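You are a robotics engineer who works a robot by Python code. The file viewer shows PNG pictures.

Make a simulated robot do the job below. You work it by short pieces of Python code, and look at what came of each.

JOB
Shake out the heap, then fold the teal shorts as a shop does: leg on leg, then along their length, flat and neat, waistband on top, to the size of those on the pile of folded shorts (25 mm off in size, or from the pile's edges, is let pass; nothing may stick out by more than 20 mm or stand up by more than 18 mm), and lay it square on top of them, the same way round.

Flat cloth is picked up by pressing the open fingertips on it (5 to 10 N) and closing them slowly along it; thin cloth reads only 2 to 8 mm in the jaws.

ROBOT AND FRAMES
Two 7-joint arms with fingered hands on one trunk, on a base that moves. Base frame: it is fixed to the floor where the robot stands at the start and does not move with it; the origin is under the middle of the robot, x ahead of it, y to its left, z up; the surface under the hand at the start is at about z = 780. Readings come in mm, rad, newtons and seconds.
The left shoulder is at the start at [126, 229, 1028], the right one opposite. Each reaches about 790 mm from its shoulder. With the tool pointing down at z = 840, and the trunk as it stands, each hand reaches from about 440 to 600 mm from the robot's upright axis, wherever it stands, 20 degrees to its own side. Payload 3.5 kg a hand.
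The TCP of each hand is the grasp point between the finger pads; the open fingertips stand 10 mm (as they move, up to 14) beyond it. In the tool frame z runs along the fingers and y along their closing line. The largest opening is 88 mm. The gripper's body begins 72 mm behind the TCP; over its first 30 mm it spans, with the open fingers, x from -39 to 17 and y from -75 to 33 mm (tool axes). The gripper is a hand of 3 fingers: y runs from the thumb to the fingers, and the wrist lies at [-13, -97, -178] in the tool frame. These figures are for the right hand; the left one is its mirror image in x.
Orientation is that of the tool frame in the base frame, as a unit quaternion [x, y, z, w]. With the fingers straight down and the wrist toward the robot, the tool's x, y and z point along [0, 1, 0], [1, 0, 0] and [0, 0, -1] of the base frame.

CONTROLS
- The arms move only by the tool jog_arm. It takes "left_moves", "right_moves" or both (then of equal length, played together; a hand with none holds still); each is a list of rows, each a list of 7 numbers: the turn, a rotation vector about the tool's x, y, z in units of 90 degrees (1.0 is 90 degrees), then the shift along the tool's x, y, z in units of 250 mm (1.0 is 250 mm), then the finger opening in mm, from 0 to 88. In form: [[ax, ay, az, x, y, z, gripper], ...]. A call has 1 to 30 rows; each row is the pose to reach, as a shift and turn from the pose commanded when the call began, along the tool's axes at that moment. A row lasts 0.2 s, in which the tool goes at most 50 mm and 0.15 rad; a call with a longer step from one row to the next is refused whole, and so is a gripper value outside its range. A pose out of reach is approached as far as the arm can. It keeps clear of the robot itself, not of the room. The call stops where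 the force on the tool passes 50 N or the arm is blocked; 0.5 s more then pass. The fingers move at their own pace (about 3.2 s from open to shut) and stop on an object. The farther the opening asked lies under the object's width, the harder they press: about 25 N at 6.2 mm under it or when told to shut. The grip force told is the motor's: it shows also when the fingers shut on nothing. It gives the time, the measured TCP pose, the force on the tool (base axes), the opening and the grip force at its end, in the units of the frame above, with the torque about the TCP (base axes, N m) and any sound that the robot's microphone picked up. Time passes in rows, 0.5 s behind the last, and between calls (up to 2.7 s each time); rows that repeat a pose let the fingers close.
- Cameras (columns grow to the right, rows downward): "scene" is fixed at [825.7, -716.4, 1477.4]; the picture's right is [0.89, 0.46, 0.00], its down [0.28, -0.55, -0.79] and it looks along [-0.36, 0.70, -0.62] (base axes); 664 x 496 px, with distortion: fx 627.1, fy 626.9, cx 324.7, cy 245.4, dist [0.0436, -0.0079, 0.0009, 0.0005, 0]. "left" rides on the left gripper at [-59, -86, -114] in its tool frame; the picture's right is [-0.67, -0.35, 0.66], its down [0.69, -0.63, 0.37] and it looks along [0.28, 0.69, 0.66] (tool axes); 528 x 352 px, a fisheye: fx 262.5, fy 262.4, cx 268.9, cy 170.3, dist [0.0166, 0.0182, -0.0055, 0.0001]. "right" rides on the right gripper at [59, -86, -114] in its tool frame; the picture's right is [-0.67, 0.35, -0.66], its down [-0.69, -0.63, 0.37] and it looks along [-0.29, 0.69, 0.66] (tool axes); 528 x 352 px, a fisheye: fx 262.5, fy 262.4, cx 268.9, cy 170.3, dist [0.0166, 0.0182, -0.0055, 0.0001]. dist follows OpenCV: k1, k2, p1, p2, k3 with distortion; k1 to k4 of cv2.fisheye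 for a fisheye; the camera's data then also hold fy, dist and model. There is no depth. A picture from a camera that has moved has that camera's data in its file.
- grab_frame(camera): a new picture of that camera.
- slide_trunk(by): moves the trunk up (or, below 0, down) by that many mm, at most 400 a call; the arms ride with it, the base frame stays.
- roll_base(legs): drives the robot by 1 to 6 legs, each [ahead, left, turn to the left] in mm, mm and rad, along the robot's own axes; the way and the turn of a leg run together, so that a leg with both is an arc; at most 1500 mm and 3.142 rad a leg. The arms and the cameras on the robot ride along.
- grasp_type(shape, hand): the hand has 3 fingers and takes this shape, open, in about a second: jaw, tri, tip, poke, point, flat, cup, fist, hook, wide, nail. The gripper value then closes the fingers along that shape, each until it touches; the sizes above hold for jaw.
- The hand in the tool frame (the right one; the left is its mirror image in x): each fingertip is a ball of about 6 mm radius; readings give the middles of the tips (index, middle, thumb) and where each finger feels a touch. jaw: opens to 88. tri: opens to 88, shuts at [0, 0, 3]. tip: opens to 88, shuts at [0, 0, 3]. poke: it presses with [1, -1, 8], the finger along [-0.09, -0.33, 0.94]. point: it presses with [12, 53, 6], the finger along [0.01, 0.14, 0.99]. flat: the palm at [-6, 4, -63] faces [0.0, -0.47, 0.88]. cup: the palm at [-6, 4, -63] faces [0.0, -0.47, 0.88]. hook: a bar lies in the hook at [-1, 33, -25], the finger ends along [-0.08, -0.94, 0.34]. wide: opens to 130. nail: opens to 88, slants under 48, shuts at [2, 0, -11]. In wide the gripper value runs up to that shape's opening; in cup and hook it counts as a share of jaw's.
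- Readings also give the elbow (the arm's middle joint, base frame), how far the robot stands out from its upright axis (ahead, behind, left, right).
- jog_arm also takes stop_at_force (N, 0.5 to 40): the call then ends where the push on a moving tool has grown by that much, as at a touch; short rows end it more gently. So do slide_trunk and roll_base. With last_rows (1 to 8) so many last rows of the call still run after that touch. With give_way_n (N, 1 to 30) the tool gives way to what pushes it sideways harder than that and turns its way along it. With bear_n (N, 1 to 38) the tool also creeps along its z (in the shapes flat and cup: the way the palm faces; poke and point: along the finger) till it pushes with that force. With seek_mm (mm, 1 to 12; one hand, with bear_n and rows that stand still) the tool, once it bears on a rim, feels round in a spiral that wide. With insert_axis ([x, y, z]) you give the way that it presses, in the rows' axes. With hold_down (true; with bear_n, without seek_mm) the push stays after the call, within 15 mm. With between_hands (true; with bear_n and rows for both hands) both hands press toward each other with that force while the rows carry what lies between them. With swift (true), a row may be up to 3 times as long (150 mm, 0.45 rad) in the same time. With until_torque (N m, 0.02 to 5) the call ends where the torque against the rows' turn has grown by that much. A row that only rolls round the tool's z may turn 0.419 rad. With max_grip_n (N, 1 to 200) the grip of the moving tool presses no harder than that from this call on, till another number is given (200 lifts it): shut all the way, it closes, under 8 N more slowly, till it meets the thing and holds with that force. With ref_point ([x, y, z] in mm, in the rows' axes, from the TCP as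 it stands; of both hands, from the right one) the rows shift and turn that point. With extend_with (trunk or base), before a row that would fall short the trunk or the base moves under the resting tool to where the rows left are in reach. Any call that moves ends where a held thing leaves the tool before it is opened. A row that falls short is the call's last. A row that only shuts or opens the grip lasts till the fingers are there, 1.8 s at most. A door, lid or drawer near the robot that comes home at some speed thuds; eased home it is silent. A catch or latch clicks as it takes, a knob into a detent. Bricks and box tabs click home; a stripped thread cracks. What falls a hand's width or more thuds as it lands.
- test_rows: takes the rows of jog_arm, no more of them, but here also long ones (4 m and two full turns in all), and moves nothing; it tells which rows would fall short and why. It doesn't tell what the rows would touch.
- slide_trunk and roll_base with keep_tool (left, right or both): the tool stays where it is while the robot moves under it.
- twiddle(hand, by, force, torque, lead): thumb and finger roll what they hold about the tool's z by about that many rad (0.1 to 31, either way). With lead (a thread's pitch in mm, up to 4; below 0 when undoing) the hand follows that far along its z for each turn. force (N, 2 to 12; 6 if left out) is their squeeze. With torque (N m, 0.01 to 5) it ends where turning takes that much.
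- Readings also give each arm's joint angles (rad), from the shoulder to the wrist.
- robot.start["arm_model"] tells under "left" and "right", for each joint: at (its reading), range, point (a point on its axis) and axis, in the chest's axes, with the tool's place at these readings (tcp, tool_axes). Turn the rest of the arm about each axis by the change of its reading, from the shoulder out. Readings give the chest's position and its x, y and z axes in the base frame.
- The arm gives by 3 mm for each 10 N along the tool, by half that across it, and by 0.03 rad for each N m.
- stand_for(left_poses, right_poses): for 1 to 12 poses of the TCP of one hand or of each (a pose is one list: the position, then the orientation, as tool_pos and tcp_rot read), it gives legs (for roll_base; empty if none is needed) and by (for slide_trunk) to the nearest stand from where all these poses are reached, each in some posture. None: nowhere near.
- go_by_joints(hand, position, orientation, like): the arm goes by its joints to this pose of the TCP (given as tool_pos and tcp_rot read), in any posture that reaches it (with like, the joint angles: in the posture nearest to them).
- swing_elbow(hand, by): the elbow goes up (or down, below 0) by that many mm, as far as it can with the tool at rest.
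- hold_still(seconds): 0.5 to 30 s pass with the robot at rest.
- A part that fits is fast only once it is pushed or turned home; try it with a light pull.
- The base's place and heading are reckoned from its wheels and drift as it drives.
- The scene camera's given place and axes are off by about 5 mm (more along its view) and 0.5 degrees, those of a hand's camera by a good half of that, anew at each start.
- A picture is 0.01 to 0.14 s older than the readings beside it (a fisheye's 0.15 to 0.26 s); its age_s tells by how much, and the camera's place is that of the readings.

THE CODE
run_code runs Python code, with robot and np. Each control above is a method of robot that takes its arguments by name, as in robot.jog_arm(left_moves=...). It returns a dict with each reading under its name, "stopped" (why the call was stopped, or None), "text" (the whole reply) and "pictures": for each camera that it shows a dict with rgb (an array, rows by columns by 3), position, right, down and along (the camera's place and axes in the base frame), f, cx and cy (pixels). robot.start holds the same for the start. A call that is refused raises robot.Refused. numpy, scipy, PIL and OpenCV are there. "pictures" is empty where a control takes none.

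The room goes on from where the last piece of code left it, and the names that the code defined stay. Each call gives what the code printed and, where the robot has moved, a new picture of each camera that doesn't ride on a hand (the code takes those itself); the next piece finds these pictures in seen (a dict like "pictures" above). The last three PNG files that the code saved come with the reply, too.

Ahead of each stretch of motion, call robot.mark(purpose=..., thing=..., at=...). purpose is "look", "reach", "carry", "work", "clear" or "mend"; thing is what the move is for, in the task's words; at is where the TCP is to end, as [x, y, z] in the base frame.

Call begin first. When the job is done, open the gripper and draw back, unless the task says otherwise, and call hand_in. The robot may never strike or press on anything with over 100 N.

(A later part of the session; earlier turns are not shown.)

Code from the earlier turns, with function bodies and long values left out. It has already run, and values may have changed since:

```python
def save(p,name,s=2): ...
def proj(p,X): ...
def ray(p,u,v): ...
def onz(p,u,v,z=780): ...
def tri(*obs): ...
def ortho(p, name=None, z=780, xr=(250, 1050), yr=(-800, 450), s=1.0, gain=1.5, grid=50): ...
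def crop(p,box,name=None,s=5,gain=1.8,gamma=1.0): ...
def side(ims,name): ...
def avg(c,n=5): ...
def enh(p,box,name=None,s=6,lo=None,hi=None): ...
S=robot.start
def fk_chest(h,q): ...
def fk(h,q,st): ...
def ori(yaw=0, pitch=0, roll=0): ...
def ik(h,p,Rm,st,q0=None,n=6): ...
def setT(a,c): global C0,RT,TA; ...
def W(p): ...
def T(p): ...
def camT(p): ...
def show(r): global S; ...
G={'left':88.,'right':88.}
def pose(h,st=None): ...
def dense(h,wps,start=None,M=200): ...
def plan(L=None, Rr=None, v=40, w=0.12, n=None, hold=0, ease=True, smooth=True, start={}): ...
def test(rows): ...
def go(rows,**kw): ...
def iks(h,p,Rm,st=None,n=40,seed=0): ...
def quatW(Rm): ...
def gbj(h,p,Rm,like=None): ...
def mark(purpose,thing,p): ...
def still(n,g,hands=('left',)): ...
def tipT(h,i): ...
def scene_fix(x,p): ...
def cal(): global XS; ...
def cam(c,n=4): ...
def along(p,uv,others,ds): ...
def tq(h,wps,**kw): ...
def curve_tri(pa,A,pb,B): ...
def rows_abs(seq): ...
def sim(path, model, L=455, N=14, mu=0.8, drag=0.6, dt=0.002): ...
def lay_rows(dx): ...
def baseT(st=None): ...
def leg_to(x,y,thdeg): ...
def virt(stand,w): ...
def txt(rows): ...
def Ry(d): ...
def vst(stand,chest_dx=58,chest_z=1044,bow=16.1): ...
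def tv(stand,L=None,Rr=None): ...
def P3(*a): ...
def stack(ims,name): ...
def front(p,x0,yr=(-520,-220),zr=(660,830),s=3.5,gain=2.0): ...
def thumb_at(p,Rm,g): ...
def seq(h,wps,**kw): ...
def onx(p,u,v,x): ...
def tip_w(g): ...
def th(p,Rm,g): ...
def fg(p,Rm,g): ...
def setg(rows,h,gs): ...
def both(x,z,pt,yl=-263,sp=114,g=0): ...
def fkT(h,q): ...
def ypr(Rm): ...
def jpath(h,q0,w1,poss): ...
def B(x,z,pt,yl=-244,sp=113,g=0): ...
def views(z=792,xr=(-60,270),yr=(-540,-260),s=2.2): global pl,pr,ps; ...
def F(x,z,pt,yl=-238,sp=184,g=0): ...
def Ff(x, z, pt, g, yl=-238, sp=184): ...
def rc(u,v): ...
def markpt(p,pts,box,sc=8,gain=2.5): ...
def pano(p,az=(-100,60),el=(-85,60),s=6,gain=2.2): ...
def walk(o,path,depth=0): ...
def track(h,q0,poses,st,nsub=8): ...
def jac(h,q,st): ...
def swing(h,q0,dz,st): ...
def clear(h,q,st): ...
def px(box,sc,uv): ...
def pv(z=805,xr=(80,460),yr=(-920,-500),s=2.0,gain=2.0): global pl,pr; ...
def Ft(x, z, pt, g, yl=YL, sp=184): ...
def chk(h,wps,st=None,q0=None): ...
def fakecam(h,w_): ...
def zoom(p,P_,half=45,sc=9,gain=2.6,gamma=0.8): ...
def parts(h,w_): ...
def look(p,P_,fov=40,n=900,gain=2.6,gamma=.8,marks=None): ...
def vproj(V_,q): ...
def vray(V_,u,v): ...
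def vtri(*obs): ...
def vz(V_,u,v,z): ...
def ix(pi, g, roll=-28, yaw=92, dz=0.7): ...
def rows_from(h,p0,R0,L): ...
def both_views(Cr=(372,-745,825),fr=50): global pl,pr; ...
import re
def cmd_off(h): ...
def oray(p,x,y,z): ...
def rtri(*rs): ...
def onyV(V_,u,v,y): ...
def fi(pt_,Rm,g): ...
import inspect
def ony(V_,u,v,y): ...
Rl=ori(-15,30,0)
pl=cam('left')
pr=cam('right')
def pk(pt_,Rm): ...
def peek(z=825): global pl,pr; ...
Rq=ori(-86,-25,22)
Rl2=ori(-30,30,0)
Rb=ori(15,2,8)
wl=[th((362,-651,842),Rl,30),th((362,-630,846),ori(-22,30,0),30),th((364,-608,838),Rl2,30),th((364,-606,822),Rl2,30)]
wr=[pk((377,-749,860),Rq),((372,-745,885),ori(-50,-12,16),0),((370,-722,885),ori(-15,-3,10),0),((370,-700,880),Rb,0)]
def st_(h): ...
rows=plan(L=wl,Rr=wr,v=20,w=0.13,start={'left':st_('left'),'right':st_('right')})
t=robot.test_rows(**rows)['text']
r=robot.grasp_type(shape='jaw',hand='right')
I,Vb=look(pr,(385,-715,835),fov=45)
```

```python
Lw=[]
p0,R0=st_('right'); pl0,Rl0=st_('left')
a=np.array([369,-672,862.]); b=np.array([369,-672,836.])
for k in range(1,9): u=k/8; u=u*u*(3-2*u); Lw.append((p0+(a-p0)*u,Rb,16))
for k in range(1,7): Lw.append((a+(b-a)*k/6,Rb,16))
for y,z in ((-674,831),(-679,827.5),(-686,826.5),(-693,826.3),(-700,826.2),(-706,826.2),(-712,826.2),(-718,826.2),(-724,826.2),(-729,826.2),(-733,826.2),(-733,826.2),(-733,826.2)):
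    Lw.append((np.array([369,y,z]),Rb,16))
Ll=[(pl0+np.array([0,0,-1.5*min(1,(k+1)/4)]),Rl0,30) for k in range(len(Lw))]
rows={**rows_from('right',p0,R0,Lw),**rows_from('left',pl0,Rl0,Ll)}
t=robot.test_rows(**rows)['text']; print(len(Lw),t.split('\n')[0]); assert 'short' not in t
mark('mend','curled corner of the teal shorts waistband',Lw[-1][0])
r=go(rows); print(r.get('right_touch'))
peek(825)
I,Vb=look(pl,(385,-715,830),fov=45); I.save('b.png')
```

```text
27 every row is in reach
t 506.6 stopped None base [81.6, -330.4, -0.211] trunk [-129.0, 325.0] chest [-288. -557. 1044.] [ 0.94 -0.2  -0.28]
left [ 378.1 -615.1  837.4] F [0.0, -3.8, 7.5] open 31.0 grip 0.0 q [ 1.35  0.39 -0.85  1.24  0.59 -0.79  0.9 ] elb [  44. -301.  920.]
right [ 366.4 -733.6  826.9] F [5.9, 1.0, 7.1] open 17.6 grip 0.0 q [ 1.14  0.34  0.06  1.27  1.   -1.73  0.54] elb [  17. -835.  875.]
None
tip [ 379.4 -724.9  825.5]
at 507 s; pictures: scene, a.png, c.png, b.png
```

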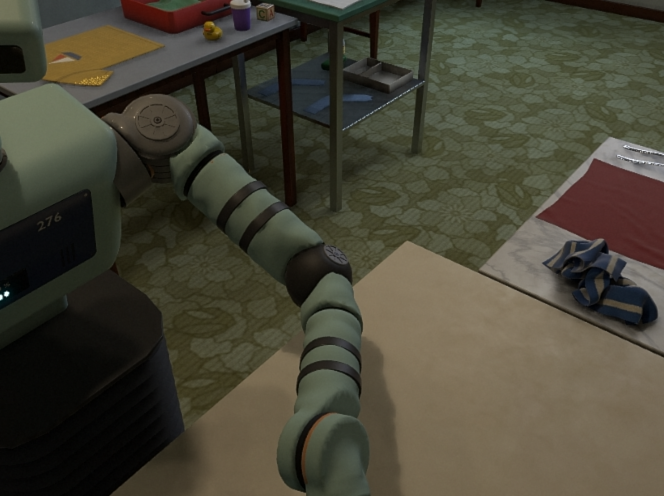

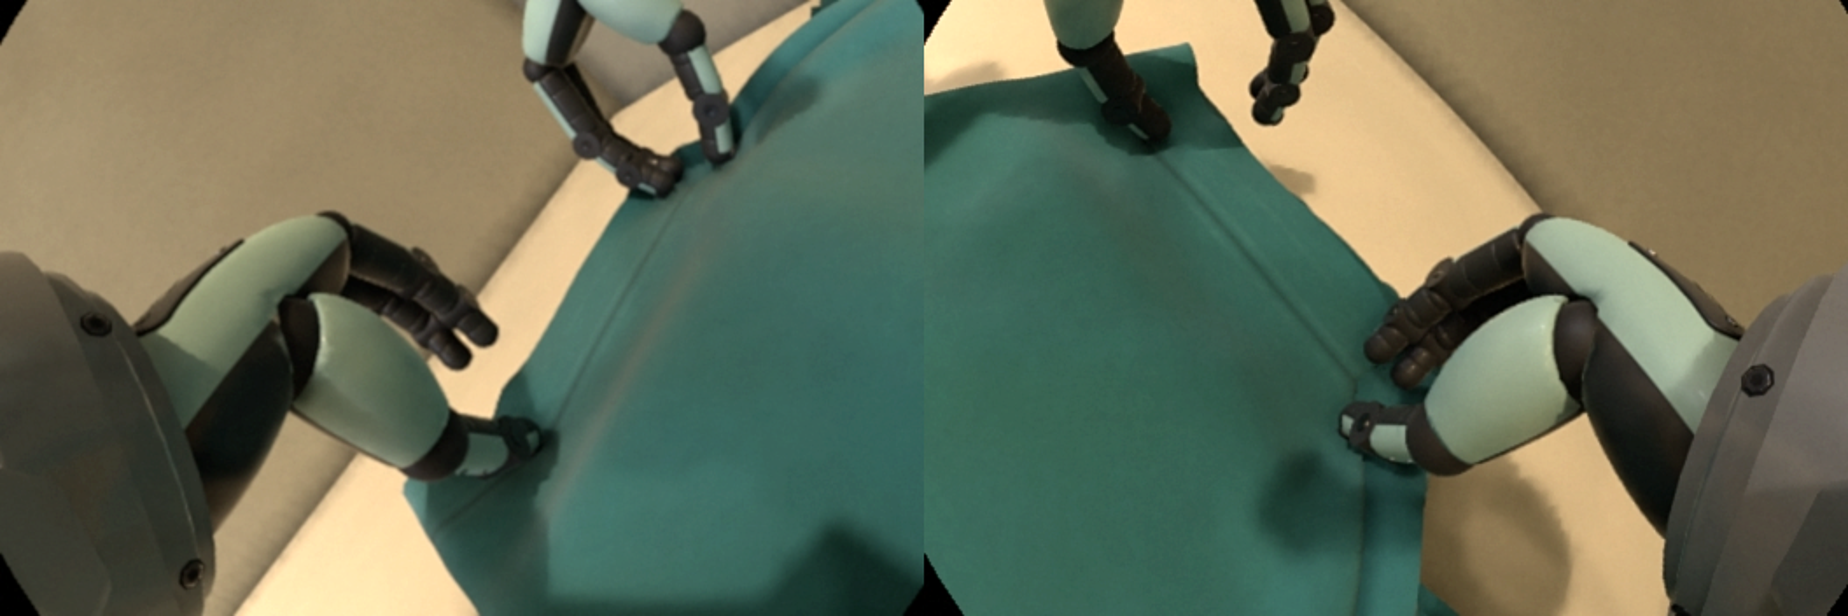

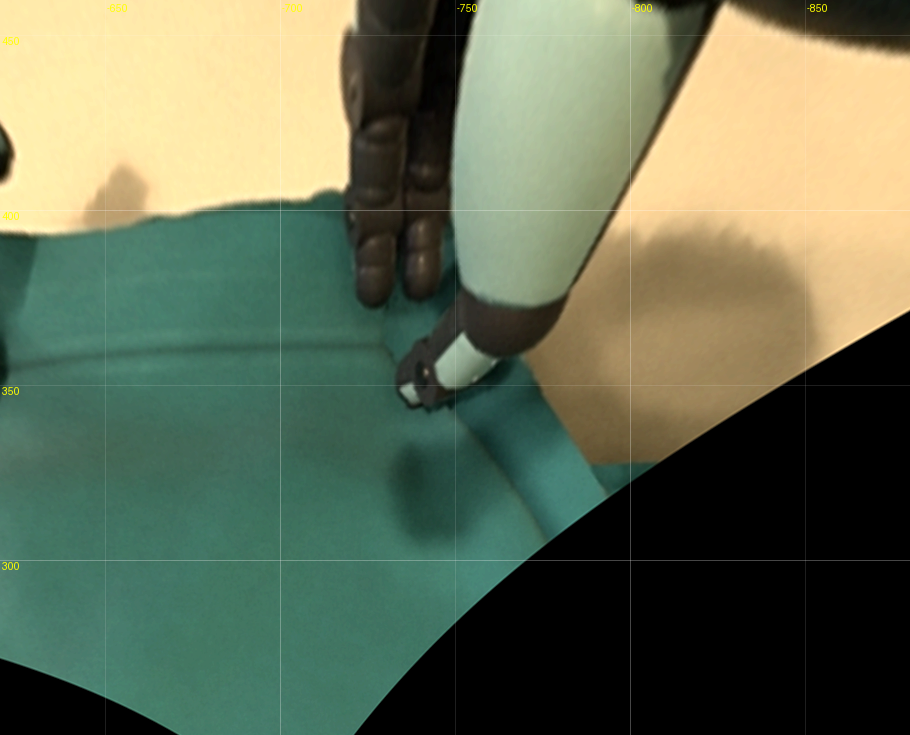

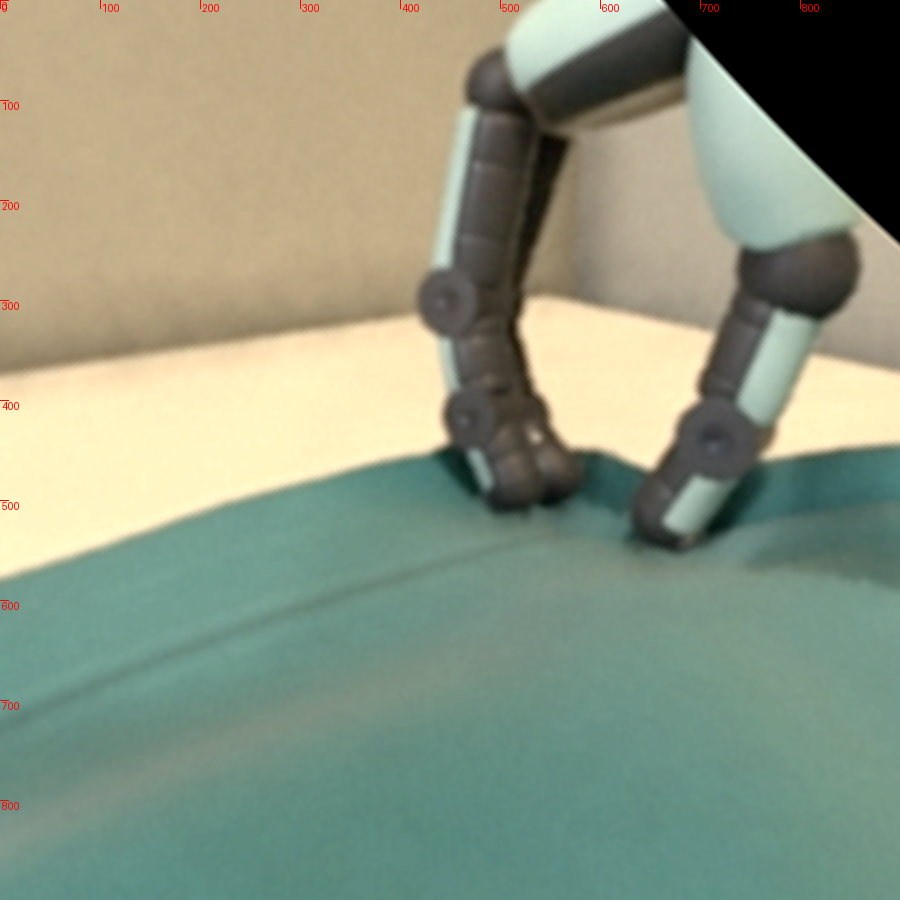

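```python
wr=[((368,-734,845),Rb,16),((345,-765,885),ori(15,8,6),24)]
rows=plan(Rr=wr,v=14,w=0.1,start={'right':st_('right')})
t=robot.test_rows(**rows)['text']; print(len(rows['right_moves']),t.split('\n')[0]); assert 'short' not in t
mark('clear','teal shorts waistband',wr[-1][0])
r=go(rows)
peek(825)
I,Vb=look(pl,(385,-715,830),fov=45); I.save('b.png')
```

```text
8 every row is in reach
t 509.3 stopped None base [81.6, -330.3, -0.211] trunk [-129.0, 325.0] chest [-288. -558. 1044.] [ 0.94 -0.2  -0.28]
left [ 378.3 -614.9  837. ] F [-0.5, -2.7, 8.1] open 32.0 grip 0.0 q [ 1.35  0.39 -0.85  1.24  0.59 -0.8   0.9 ] elb [  44. -300.  920.]
right [ 345.1 -765.3  886.1] F [5.0, -1.0, 3.7] open 25.6 grip 0.0 q [ 1.1   0.4   0.12  1.51  1.1  -1.89  0.62] elb [  10. -857.  871.]
tip [ 361.4 -755.9  886. ]
at 509 s; pictures: scene, a.png, c.png, b.png
```

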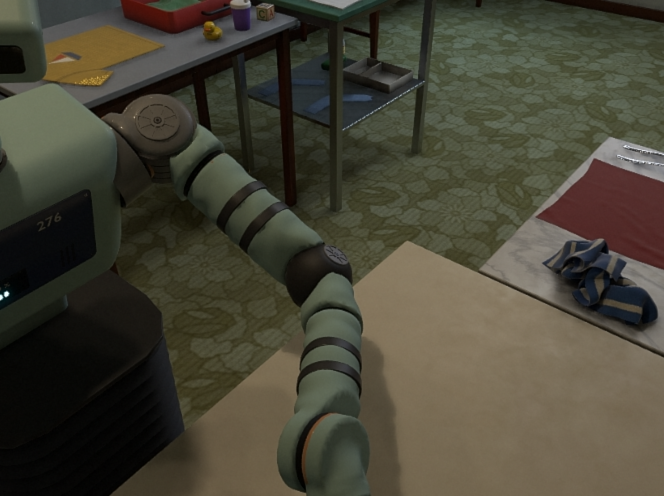

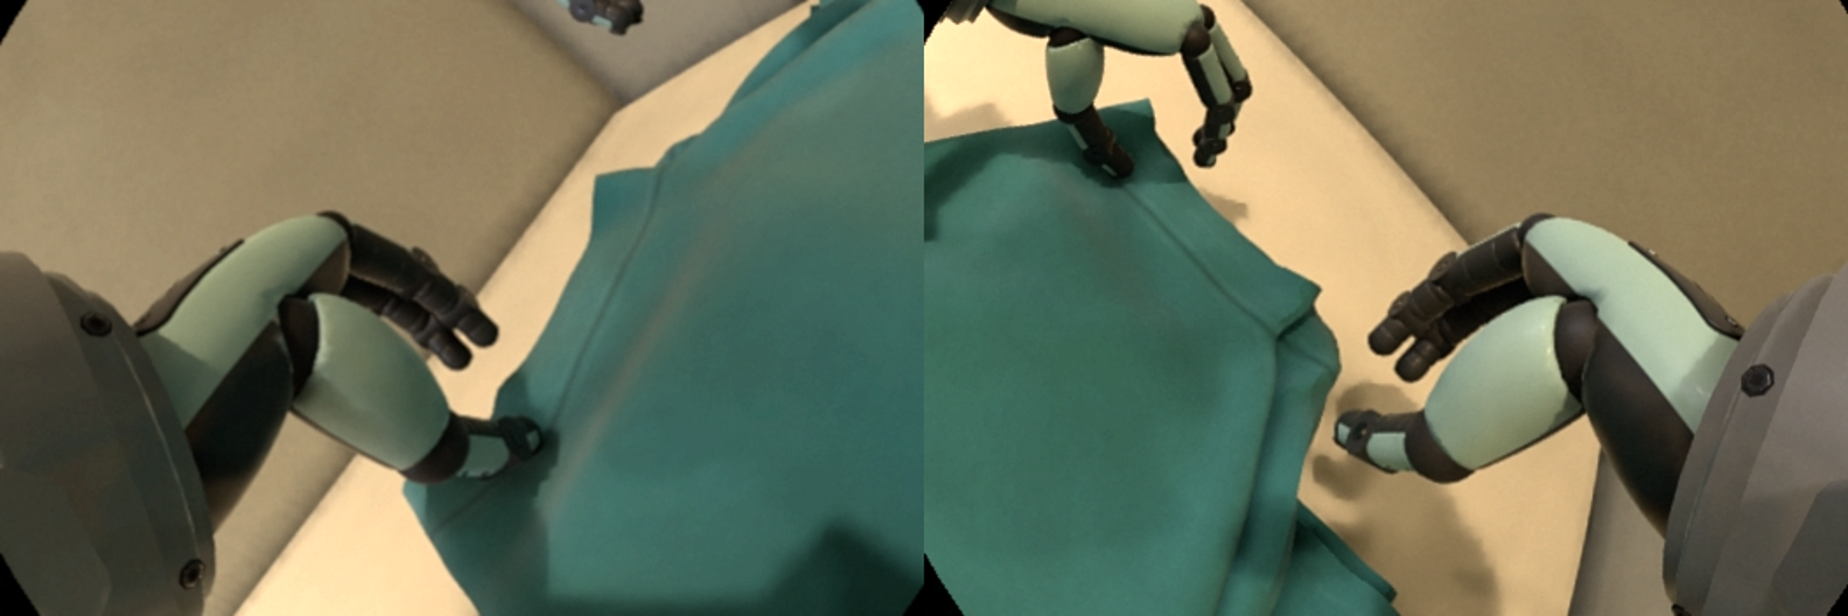

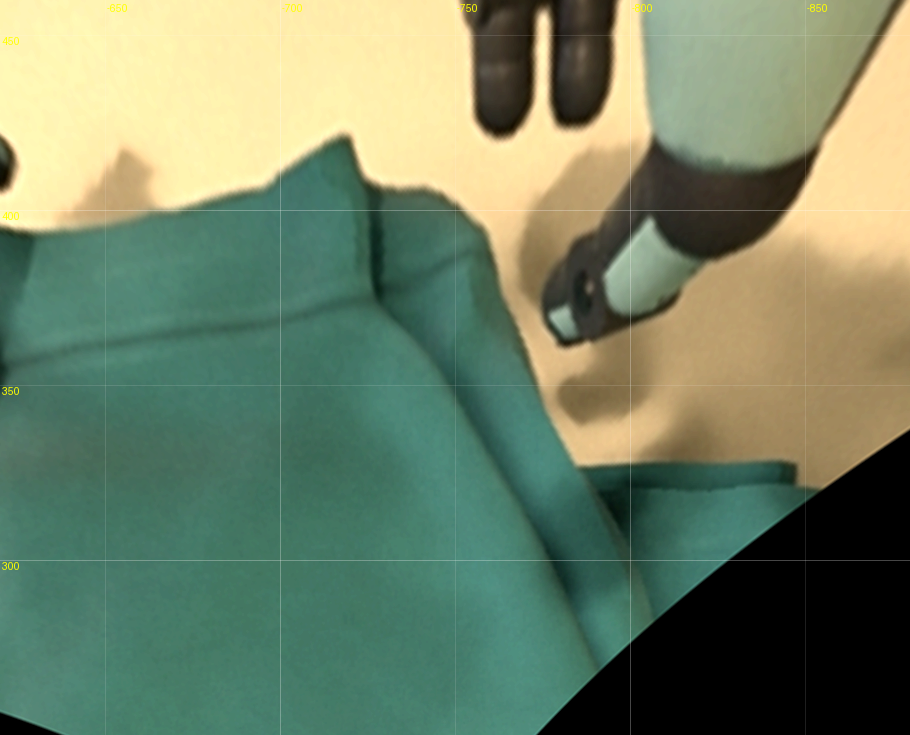

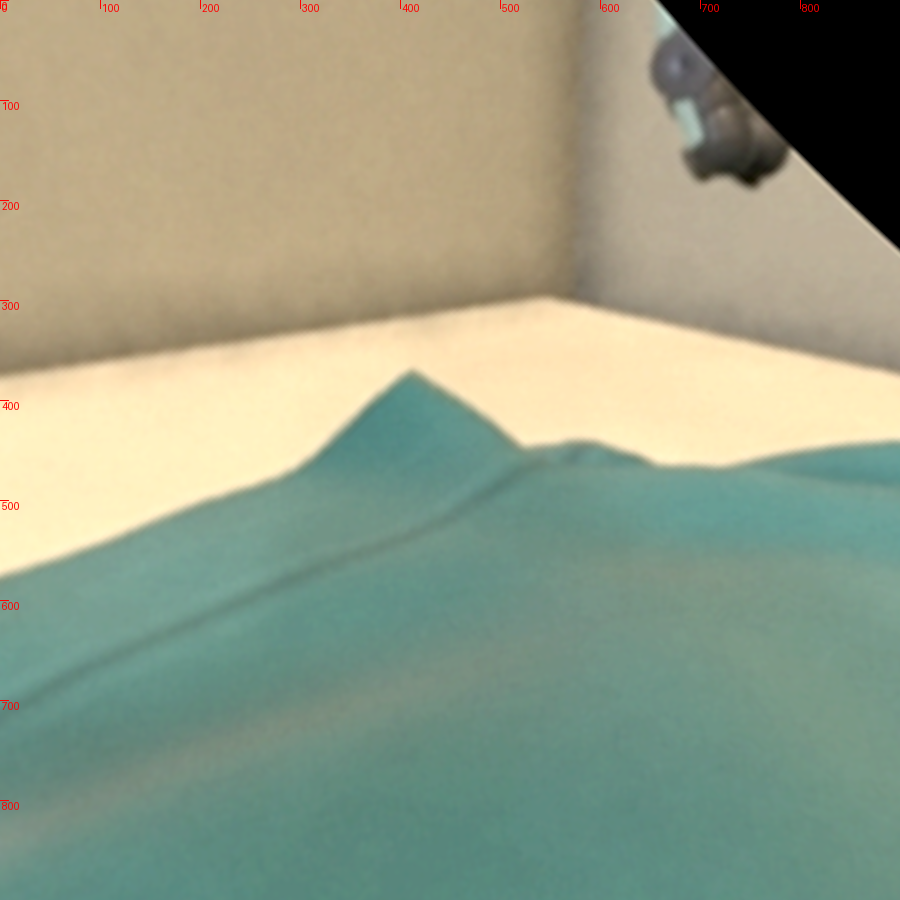

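```python
K12=(pl,pr)
def orr(p,x,y,z):
    o=np.array(p['position']); d=np.array([x,y,z])-o; return o,d/np.linalg.norm(d)
def tri(*rs):
    A=np.zeros((3,3)); b=np.zeros(3)
    for o,d in rs: M=np.eye(3)-np.outer(d,d); A+=M; b+=M@o
    x=np.linalg.solve(A,b); return x.round(1),np.round([np.linalg.norm(np.cross(x-o,d)) for o,d in rs],1)
o2=lambda u,v:(460-v/3.5,-620-u/3.5)
print('tip',tri(vray(Vb,411,371),orr(pr,*o2(346,134),825)))
print('seam end',tri(vray(Vb,545,460),orr(pr,*o2(375,298),825)))
print('root',tri(vray(Vb,300,467),orr(pr,*o2(268,186),825)))
print('lower seam end',tri(vray(Vb,590,443),orr(pr,*o2(470,255),825)))
I,Vc=look(pr,(385,-735,825),fov=35,gain=3); I.save('a.png')
```

```text
tip (array([ 405.6, -721.2,  839.7]), array([0.2, 0.2]))
seam end (array([ 372.3, -727.4,  828.7]), array([0.4, 0.4]))
root (array([ 407.6, -696.3,  824.4]), array([0.1, 0.1]))
lower seam end (array([ 388.8, -754.5,  822.8]), array([0.2, 0.2]))
at 509 s; pictures: a.png
```

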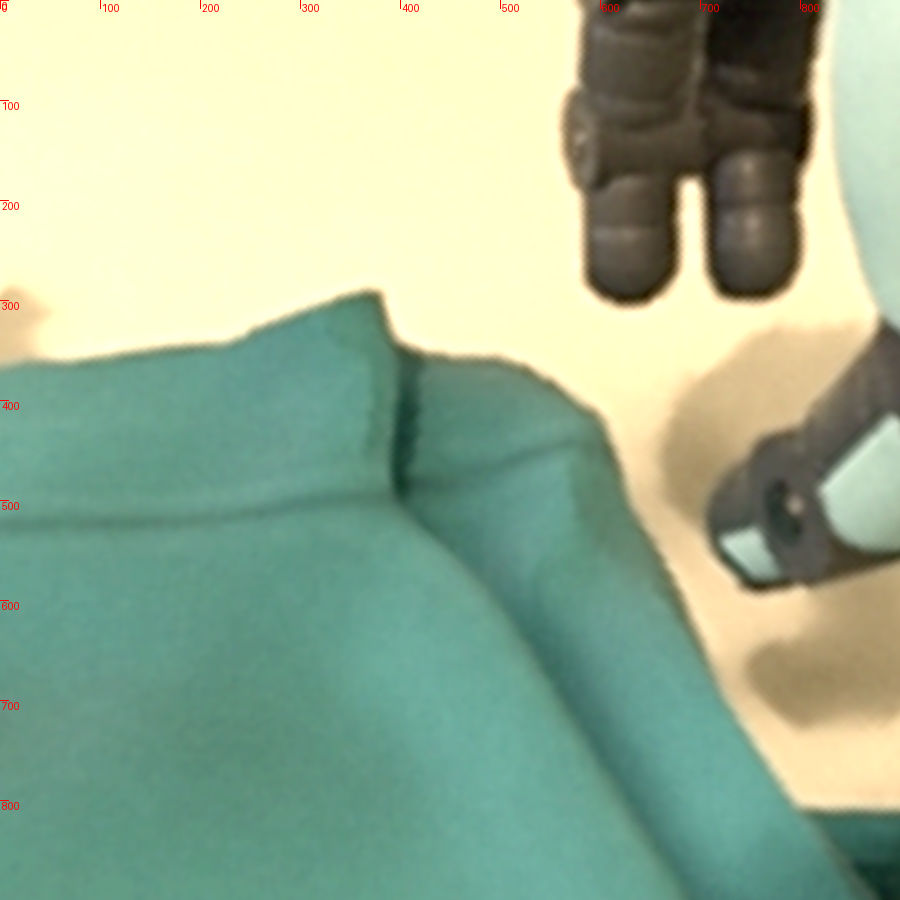

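```python
Rr9=ori(88,0,0); Rl9=ori(-88,0,0)
wl=[th((364,-606,850),Rl2,34),((290,-610,895),ori(-55,16,0),48),((185,-620,885),ori(-82,3,0),60),((162,-624,868),Rl9,60)]
wr=[((315,-768,892),ori(28,6,4),32),((255,-772,895),ori(55,3,2),48),((185,-775,885),ori(82,0,0),60),((160,-776,868),Rr9,60)]
ql=chk('left',wl+[((162,-624,835),Rl9,60),((150,-624,835),Rl9,60)]); qr=chk('right',wr+[((160,-776,835),Rr9,60),((143,-776,835),Rr9,60)])
for h,w_ in (('left',wl),('right',wr)):
    o=track(h,S[h+'_joint angles'],w_+[(w_[-1][0]-np.array([15,0,33]),w_[-1][1],60)],S,nsub=4); print([x[1].round().tolist() for x in o])
rows=plan(L=wl,Rr=wr,v=30,w=0.12,start={'left':st_('left')})
t=robot.test_rows(**rows)['text']; print(len(rows['right_moves']),t.split('\n')[0])
```

```text
left j4 [1.24, 1.45, 1.58, 1.61, 1.6, 1.65] table [87.0, 145.0, 161.0, 156.0, 136.0, 136.0]  err 0 q [ 1.52  0.6  -1.07  1.65  1.86 -1.26  0.1 ]
right j4 [1.54, 1.6, 1.72, 1.79, 1.78, 1.86] table [26.0, 29.0, 35.0, 29.0, 16.0, 21.0] ('wall', [97.0, 65.0, 24.0, 16.0, 29.0, 21.0]) err 0 q [ 0.79  0.64  0.06  1.86  2.35 -2.48  0.17]
[[51.0, -302.0, 933.0], [60.0, -252.0, 991.0], [63.0, -257.0, 1007.0], [64.0, -264.0, 1002.0], [59.0, -258.0, 982.0]]
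[[7.0, -869.0, 872.0], [-2.0, -901.0, 875.0], [-24.0, -942.0, 878.0], [-41.0, -950.0, 866.0], [-63.0, -944.0, 838.0]]
14 every row is in reach
at 509 s; pictures: scene
```

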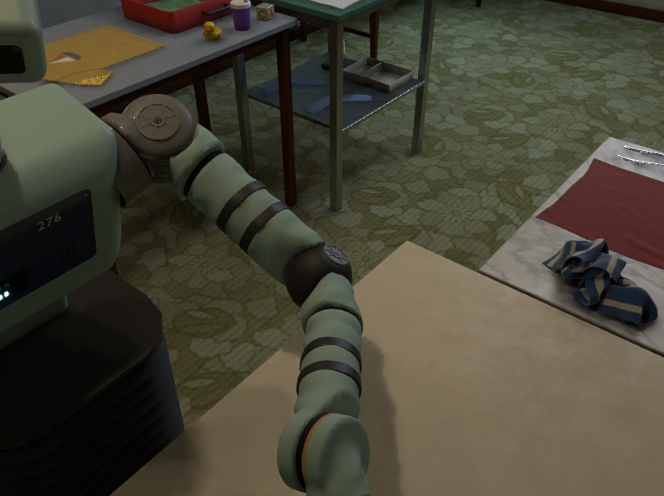

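```python
for yaw,roll in ((88,15),(88,25),(-88,0),(-88,-12),(0,0),(30,0)):
    Rx=ori(yaw,0,roll)
    wr=[((315,-768,895),ori(15+(yaw-15)*.2,6,4),32),((255,-772,900),ori(15+(yaw-15)*.55,3,roll*.5),48),((185,-775,885),ori(15+(yaw-15)*.92,0,roll),60),((160,-776,868),Rx,60),((160,-776,835),Rx,60),((143,-776,835),Rx,60),((145,-740,835),Rx,60)]
    print(yaw,roll,parts('right',wr[4])); chk('right',wr)
    o=track('right',S['right_joint angles'],wr,S,nsub=4); print('   ',[x[1].round().tolist() for x in o[3:]])
```

```text
88 15 {'cam': [130.0, -861.0, 960.0], 'wrist': [215.0, -875.0, 1004.0], 'thumb': [158.0, -812.0, 832.0], 'fing': [162.0, -740.0, 832.0]}
right j4 [1.53, 1.52, 1.49, 1.57, 1.56, 1.64, 1.66] table [29.0, 39.0, 59.0, 49.0, 30.0, 29.0, 18.0] ('wall', [96.0, 64.0, 22.0, 13.0, 23.0, 15.0, 38.0]) err 0 q [ 0.92  0.62 -0.1   1.66  2.5  -2.52  0.36]
    [[-21.0, -953.0, 893.0], [-31.0, -943.0, 871.0], [-42.0, -951.0, 865.0], [-31.0, -928.0, 858.0]]
88 25 {'cam': [152.0, -862.0, 963.0], 'wrist': [244.0, -876.0, 991.0], 'thumb': [157.0, -812.0, 832.0], 'fing': [162.0, -740.0, 831.0]}
right j4 [1.53, 1.45, 1.33, 1.41, 1.4, 1.49, 1.51] table [29.0, 45.0, 75.0, 64.0, 43.0, 39.0, 29.0] ('wall', [96.0, 63.0, 24.0, 15.0, 24.0, 15.0, 39.0]) err 0 q [ 0.98  0.65 -0.17  1.51  2.65 -2.57  0.45]
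    [[-9.0, -951.0, 909.0], [-17.0, -942.0, 888.0], [-28.0, -951.0, 881.0], [-19.0, -927.0, 873.0]]
-88 0 {'cam': [216.0, -688.0, 949.0], 'wrist': [144.0, -680.0, 1013.0], 'thumb': [159.0, -740.0, 832.0], 'fing': [159.0, -812.0, 832.0]}
right j4 [1.69, 1.8, 1.83, 1.87, 1.86, 1.93, 1.87] table [10.0, 0.0, 16.0, 20.0, 18.0, 21.0, 32.0] ('wall', [130.0, 168.0, 168.0, 168.0, 167.0, 167.0, 167.0]) err 0 q [ 0.95 -0.47  0.22  1.87 -0.05 -2.93  2.29]
    [[-57.0, -645.0, 844.0], [-72.0, -655.0, 824.0], [-83.0, -651.0, 819.0], [-91.0, -630.0, 829.0]]
-88 -12 {'cam': [238.0, -687.0, 934.0], 'wrist': [181.0, -678.0, 1012.0], 'thumb': [158.0, -740.0, 832.0], 'fing': [159.0, -812.0, 832.0]}
right j4 [1.69, 1.73, 1.66, 1.71, 1.7, 1.78, 1.71] table [10.0, 7.0, 33.0, 32.0, 21.0, 24.0, 38.0] ('wall', [130.0, 168.0, 169.0, 169.0, 168.0, 168.0, 168.0]) err 0 q [ 1.1  -0.51  0.42  1.71 -0.09 -3.03  2.27]
    [[-41.0, -633.0, 869.0], [-53.0, -642.0, 849.0], [-65.0, -637.0, 843.0], [-73.0, -616.0, 855.0]]
0 0 {'cam': [74.0, -717.0, 949.0], 'wrist': [63.0, -789.0, 1013.0], 'thumb': [124.0, -776.0, 832.0], 'fing': [196.0, -778.0, 832.0]}
right j4 [1.64, 1.91, 2.17, 2.27, 2.26, 2.32, 2.3] table [16.0, -3.0, -10.0, 2.0, 10.0, 18.0, 14.0] ('wall', [108.0, 113.0, 94.0, 80.0, 131.0, 142.0, 162.0]) err 0 q [ 0.7   0.11  0.    2.3   1.28 -2.85  1.48]
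    [[-62.0, -886.0, 806.0], [-90.0, -835.0, 775.0], [-100.0, -824.0, 768.0], [-95.0, -804.0, 769.0]]
30 0 {'cam': [56.0, -768.0, 949.0], 'wrist': [82.0, -836.0, 1013.0], 'thumb': [129.0, -794.0, 832.0], 'fing': [192.0, -760.0, 832.0]}
right j4 [1.61, 1.85, 2.08, 2.18, 2.17, 2.24, 2.24] table [20.0, 7.0, 7.0, 14.0, 15.0, 24.0, 14.0] ('wall', [103.0, 85.0, 47.0, 42.0, 69.0, 60.0, 78.0]) err 0 q [ 0.68  0.4   0.03  2.24  1.57 -2.44  1.  ]
    [[-70.0, -924.0, 819.0], [-91.0, -897.0, 792.0], [-101.0, -906.0, 790.0], [-89.0, -888.0, 789.0]]
at 509 s; pictures: none, as the robot has not moved
```

```python
Rr9=ori(88,0.8,9); Rl9=ori(-93,0,-3)
wl=[th((364,-606,848),Rl2,34),((290,-610,885),ori(-55,16,0),55),((185,-622,875),ori(-86,3,-3),78),((163,-628,860),Rl9,80)]
wr=[((315,-762,886),ori(28,6,6),34),((255,-756,882),ori(55,3,8),55),((185,-758,872),ori(82,1,9),78),((158,-764,860),Rr9,80)]
ql=chk('left',wl+[((163,-628,835),Rl9,80),((152,-628,835),Rl9,80)]); qr=chk('right',wr+[((158,-764,835),Rr9,80),((141,-764,835),Rr9,80)])
rows=plan(L=wl,Rr=wr,v=30,w=0.12,start={'left':st_('left')})
t=robot.test_rows(**rows)['text']; print(len(rows['right_moves']),t.split('\n')[0]); assert 'short' not in t
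mark('reach','fold of the teal shorts, to press it flat and square it on the pile',wr[-1][0])
r=go(rows)
pv(z=828,xr=(80,460),yr=(-920,-500),s=2.0,gain=2.2); K13=(pl,pr)
print(r['left_fingertips'],r['right_fingertips'])
```

```text
left j4 [1.23, 1.45, 1.5, 1.5, 1.49, 1.55] table [86.0, 140.0, 155.0, 152.0, 136.0, 136.0]  err 0 q [ 1.53  0.56 -1.06  1.55  2.   -1.32 -0.04]
right j4 [1.53, 1.53, 1.6, 1.68, 1.67, 1.75] table [23.0, 27.0, 35.0, 31.0, 19.0, 20.0] ('wall', [100.0, 75.0, 36.0, 21.0, 30.0, 22.0]) err 0 q [ 0.85  0.66 -0.02  1.75  2.46 -2.49  0.27]
15 every row is in reach
t 512.8 stopped None base [81.6, -330.3, -0.211] trunk [-129.0, 325.0] chest [-288. -558. 1044.] [ 0.94 -0.2  -0.28]
left [ 162.1 -627.9  860.3] F [-0.7, 1.0, -0.2] open 80.6 grip 0.0 q [ 1.58  0.57 -1.03  1.52  2.06 -1.38 -0.02] elb [  65. -274.  998.]
right [ 158.  -763.8  858.7] F [6.4, -1.9, 5.0] open 77.4 grip 0.1 q [ 0.93  0.74 -0.08  1.7   2.48 -2.4   0.23] elb [ -34. -955.  879.]
[ 114. -540.  977.] [ 114. -851.  980.]
[[-4.9, 46.0, 3.8], [8.9, 45.6, 4.6], [-0.3, -47.1, 2.4]] [[5.5, 45.8, 3.4], [-9.4, 46.5, 3.6], [-1.2, -47.4, 1.7]]
at 513 s; pictures: scene, b.png, c.png
```

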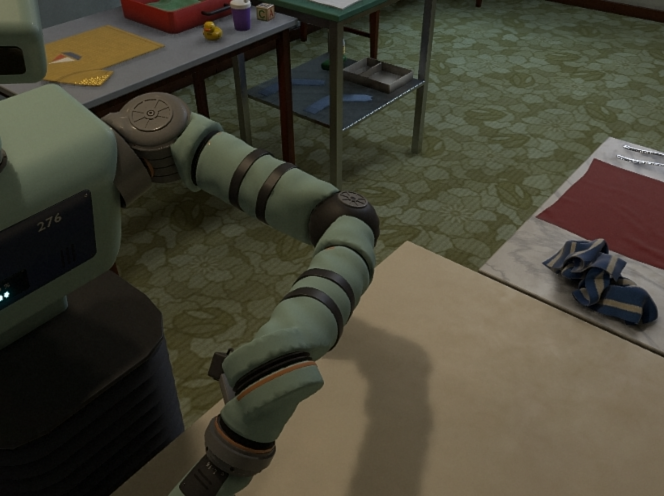

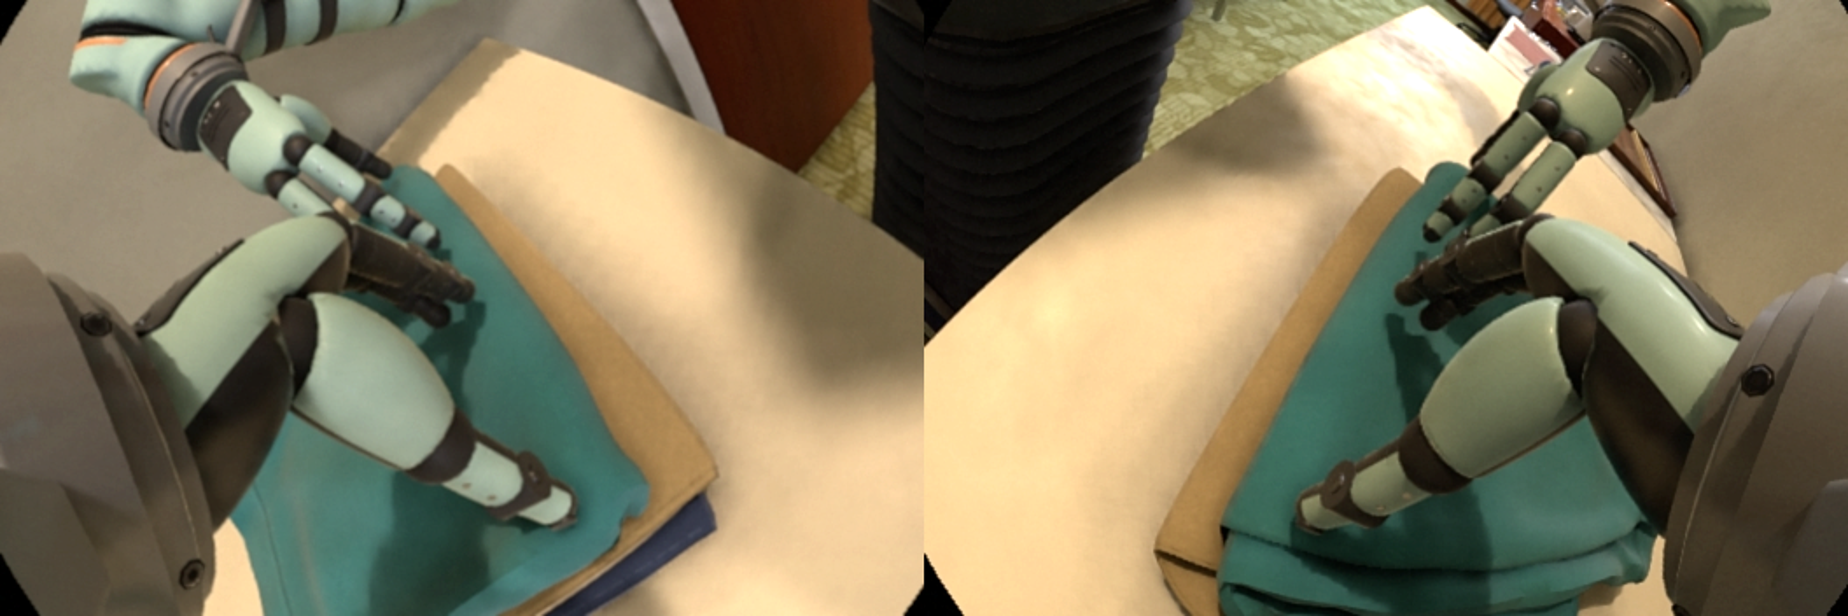

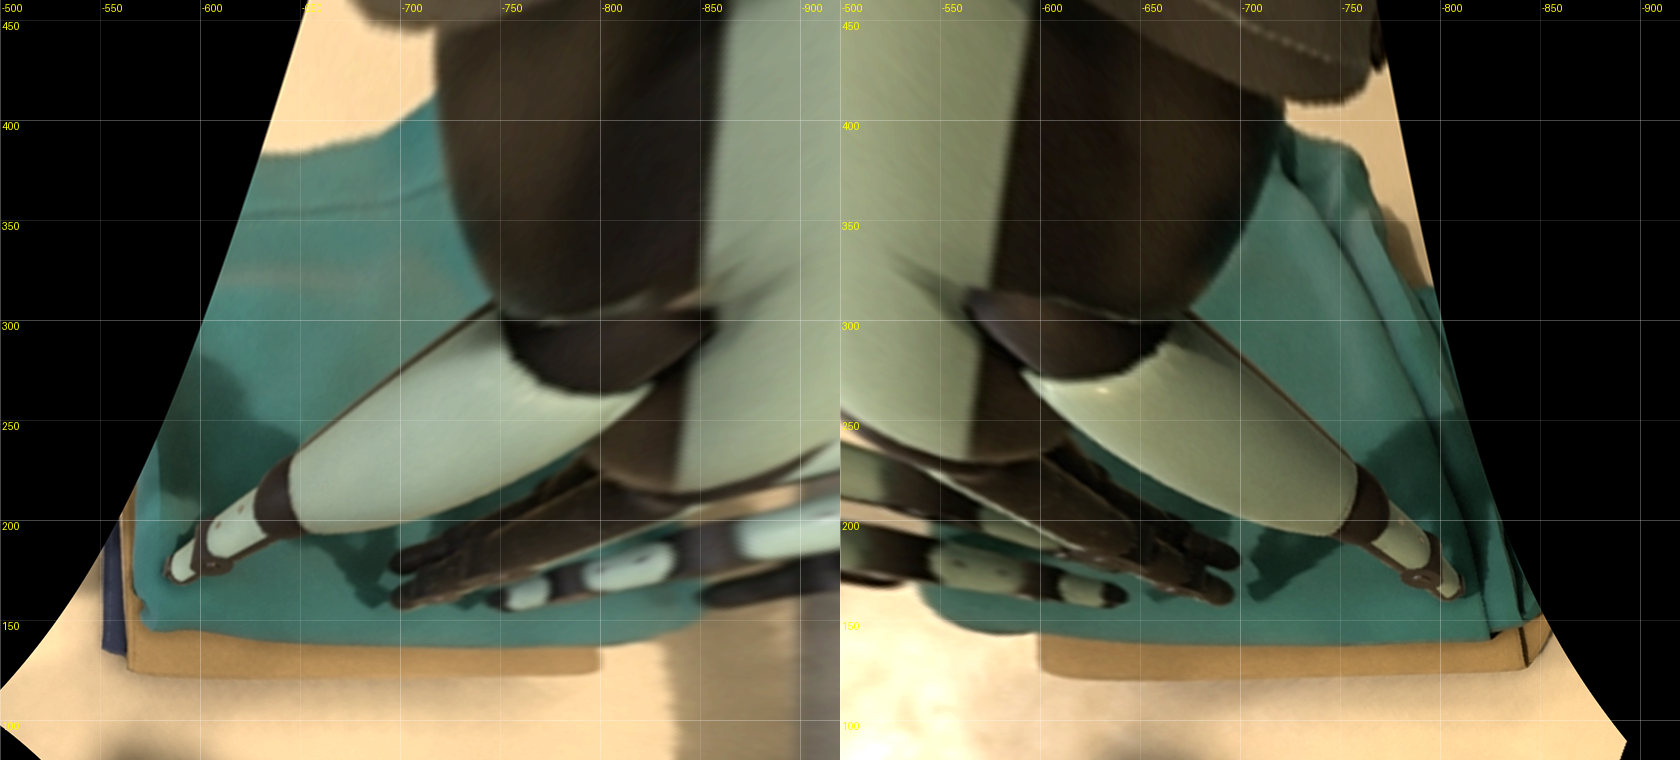

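```python
F0={h:np.array(S[h+'_ft_force']) for h in ('left','right')}
Rl9=ori(-93,1.0,-3); Rr9=ori(88,1.5,8)
wl=[((162,-627,845),Rl9,80),((162,-627,835.5),Rl9,80)]; wr=[((158,-762,845),Rr9,80),((157,-762,835.5),Rr9,80)]
rows=plan(L=wl,Rr=wr,v=4.5,w=0.1,hold=2)
t=robot.test_rows(**rows)['text']; print(len(rows['right_moves']),t.split('\n')[0]); assert 'short' not in t
mark('work','fold of the teal shorts (press flat)',wr[-1][0])
r=go(rows)
for h in F0: print(h,np.array(r[h+'_ft_force'])-F0[h],r.get(h+'_touch'),cmd_off(h).round(1))
pv(z=826,xr=(80,460),yr=(-920,-500),s=2.0,gain=2.2); K14=(pl,pr)
```

```text
10 every row is in reach
t 515.3 stopped None base [81.7, -330.3, -0.211] trunk [-129.0, 325.0] chest [-288. -558. 1044.] [ 0.94 -0.2  -0.28]
left [ 162.3 -627.7  836.4] F [-1.4, 0.8, 1.0] open 76.7 grip 0.0 q [ 1.52  0.56 -1.03  1.52  2.01 -1.33 -0.07] elb [  60. -270.  979.]
right [ 156.7 -762.6  835.8] F [6.5, -1.7, 6.8] open 78.1 grip 0.0 q [ 0.88  0.69 -0.05  1.71  2.4  -2.39  0.17] elb [ -44. -948.  861.]
left [-0.7 -0.2  1.2] None [-0.3  0.4 -0.6]
right [0.1 0.2 1.8] None [ 0.4  0.7 -0.6]
[ 114. -536.  950.] [ 111. -850.  955.]
at 515 s; pictures: scene, b.png, c.png
```

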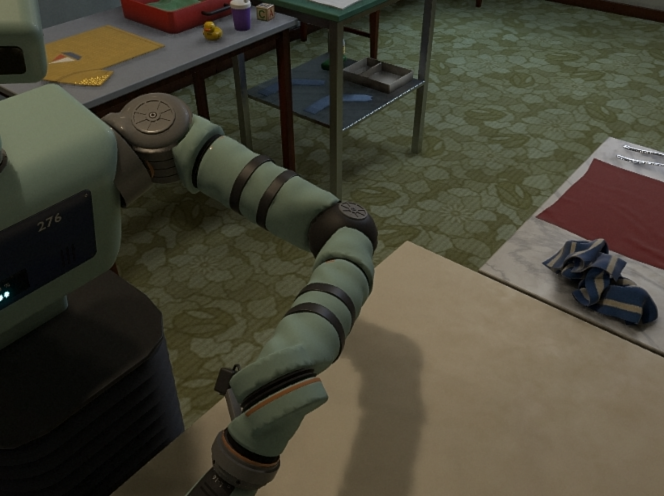

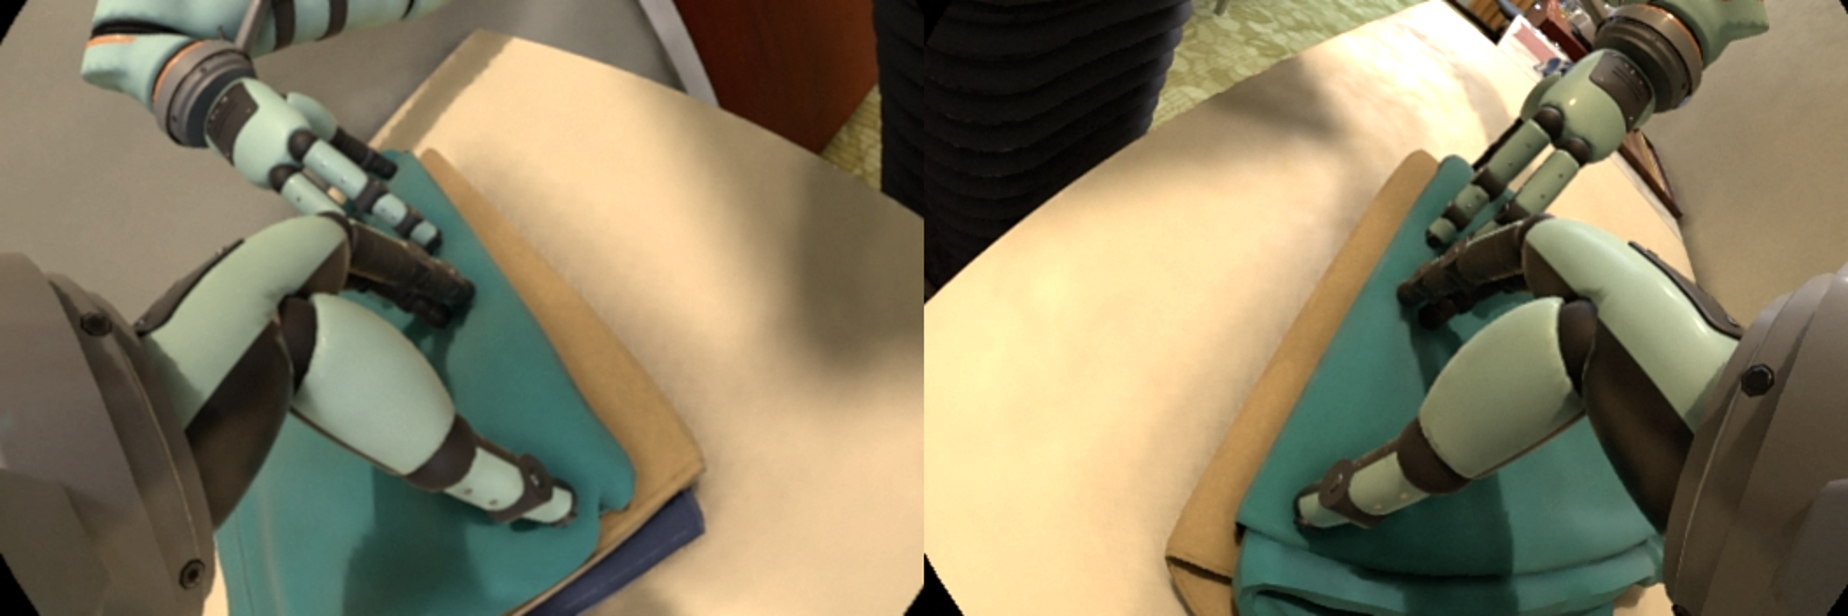

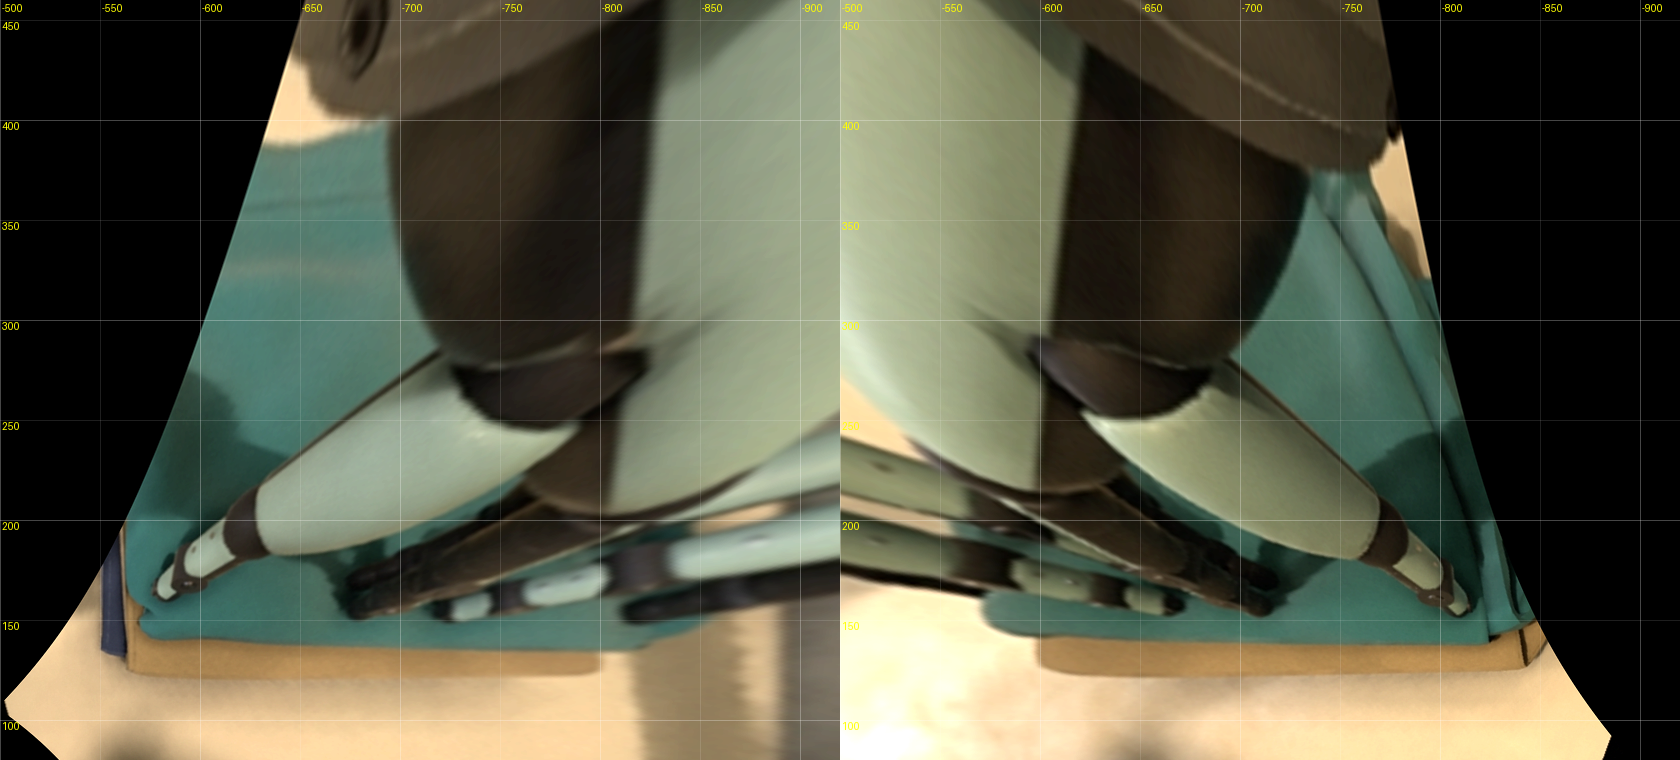

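```python
def drag(h,d,g,n0=6,n1=8,n2=2):
    p0,R0=st_(h); L=[(p0,R0,g)]*n0
    for k in range(1,n1+1):
        u=k/n1; u=u*u*(3-2*u); L.append((p0+np.array(d)*u,R0,g))
    L+=[L[-1]]*n2
    return rows_from(h,p0,R0,L)
rows={**drag('left',(-11,0,0),80),**drag('right',(-16,0,0),80)}
mark('work','teal shorts (draw square with the pile)',(141,-762,833))
r=go(rows,bear_n=7); print(r['text'][:400])
for h in F0: print(h,np.array(r[h+'_ft_force'])-F0[h],r.get(h+'_touch'),cmd_off(h).round(1))
pv(z=826,xr=(80,460),yr=(-920,-500),s=2.0,gain=2.2); K15=(pl,pr)
```

```text
t 519.0 stopped None base [81.6, -330.3, -0.211] trunk [-129.0, 325.0] chest [-288. -558. 1044.] [ 0.94 -0.2  -0.28]
left [ 151.9 -627.8  829.1] F [2.2, -1.3, 7.3] open 61.6 grip 0.6 q [ 1.5   0.57 -1.04  1.57  1.98 -1.3  -0.05] elb [  58. -267.  973.]
right [ 141.4 -762.4  836.5] F [6.1, -0.8, 6.3] open 79.9 grip 0.0 q [ 0.84  0.71 -0.05  1.78  2.41 -2.37  0.19] elb [ -55. -957.  858.]
time: 519.0
left_tool_pos: [551.9, -504.7, 829.1]
left_tcp_rot: [0.991, -0.133, -0.026, 0.01]
left_ft_force: [2.2, -1.3, 7.3]
left_mean force: [2.52, -1.73, 6.05]
left_ft_torque: [0.32, -0.01, -0.14]
left_opening: 61.6
left_gripper_force: 0.6
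left_shape: wide
left_fingertips: [[-4.9, 31.0, 4.1], [9.2, 35.1, 2.6], [2.7, -39.8, 1.8]]
left_joint angles: [1.497, 0.567, -1.037, 1.574, 1.976, -1.304, -0
left [ 2.9 -2.3  7.5] None [-1.5  0.5 -3.4]
right [-0.3  1.1  1.3] None [-0.6 -0.2 -0.2]
[ 104. -536.  943.] [  95. -850.  956.]
at 519 s; pictures: scene, b.png, c.png
```

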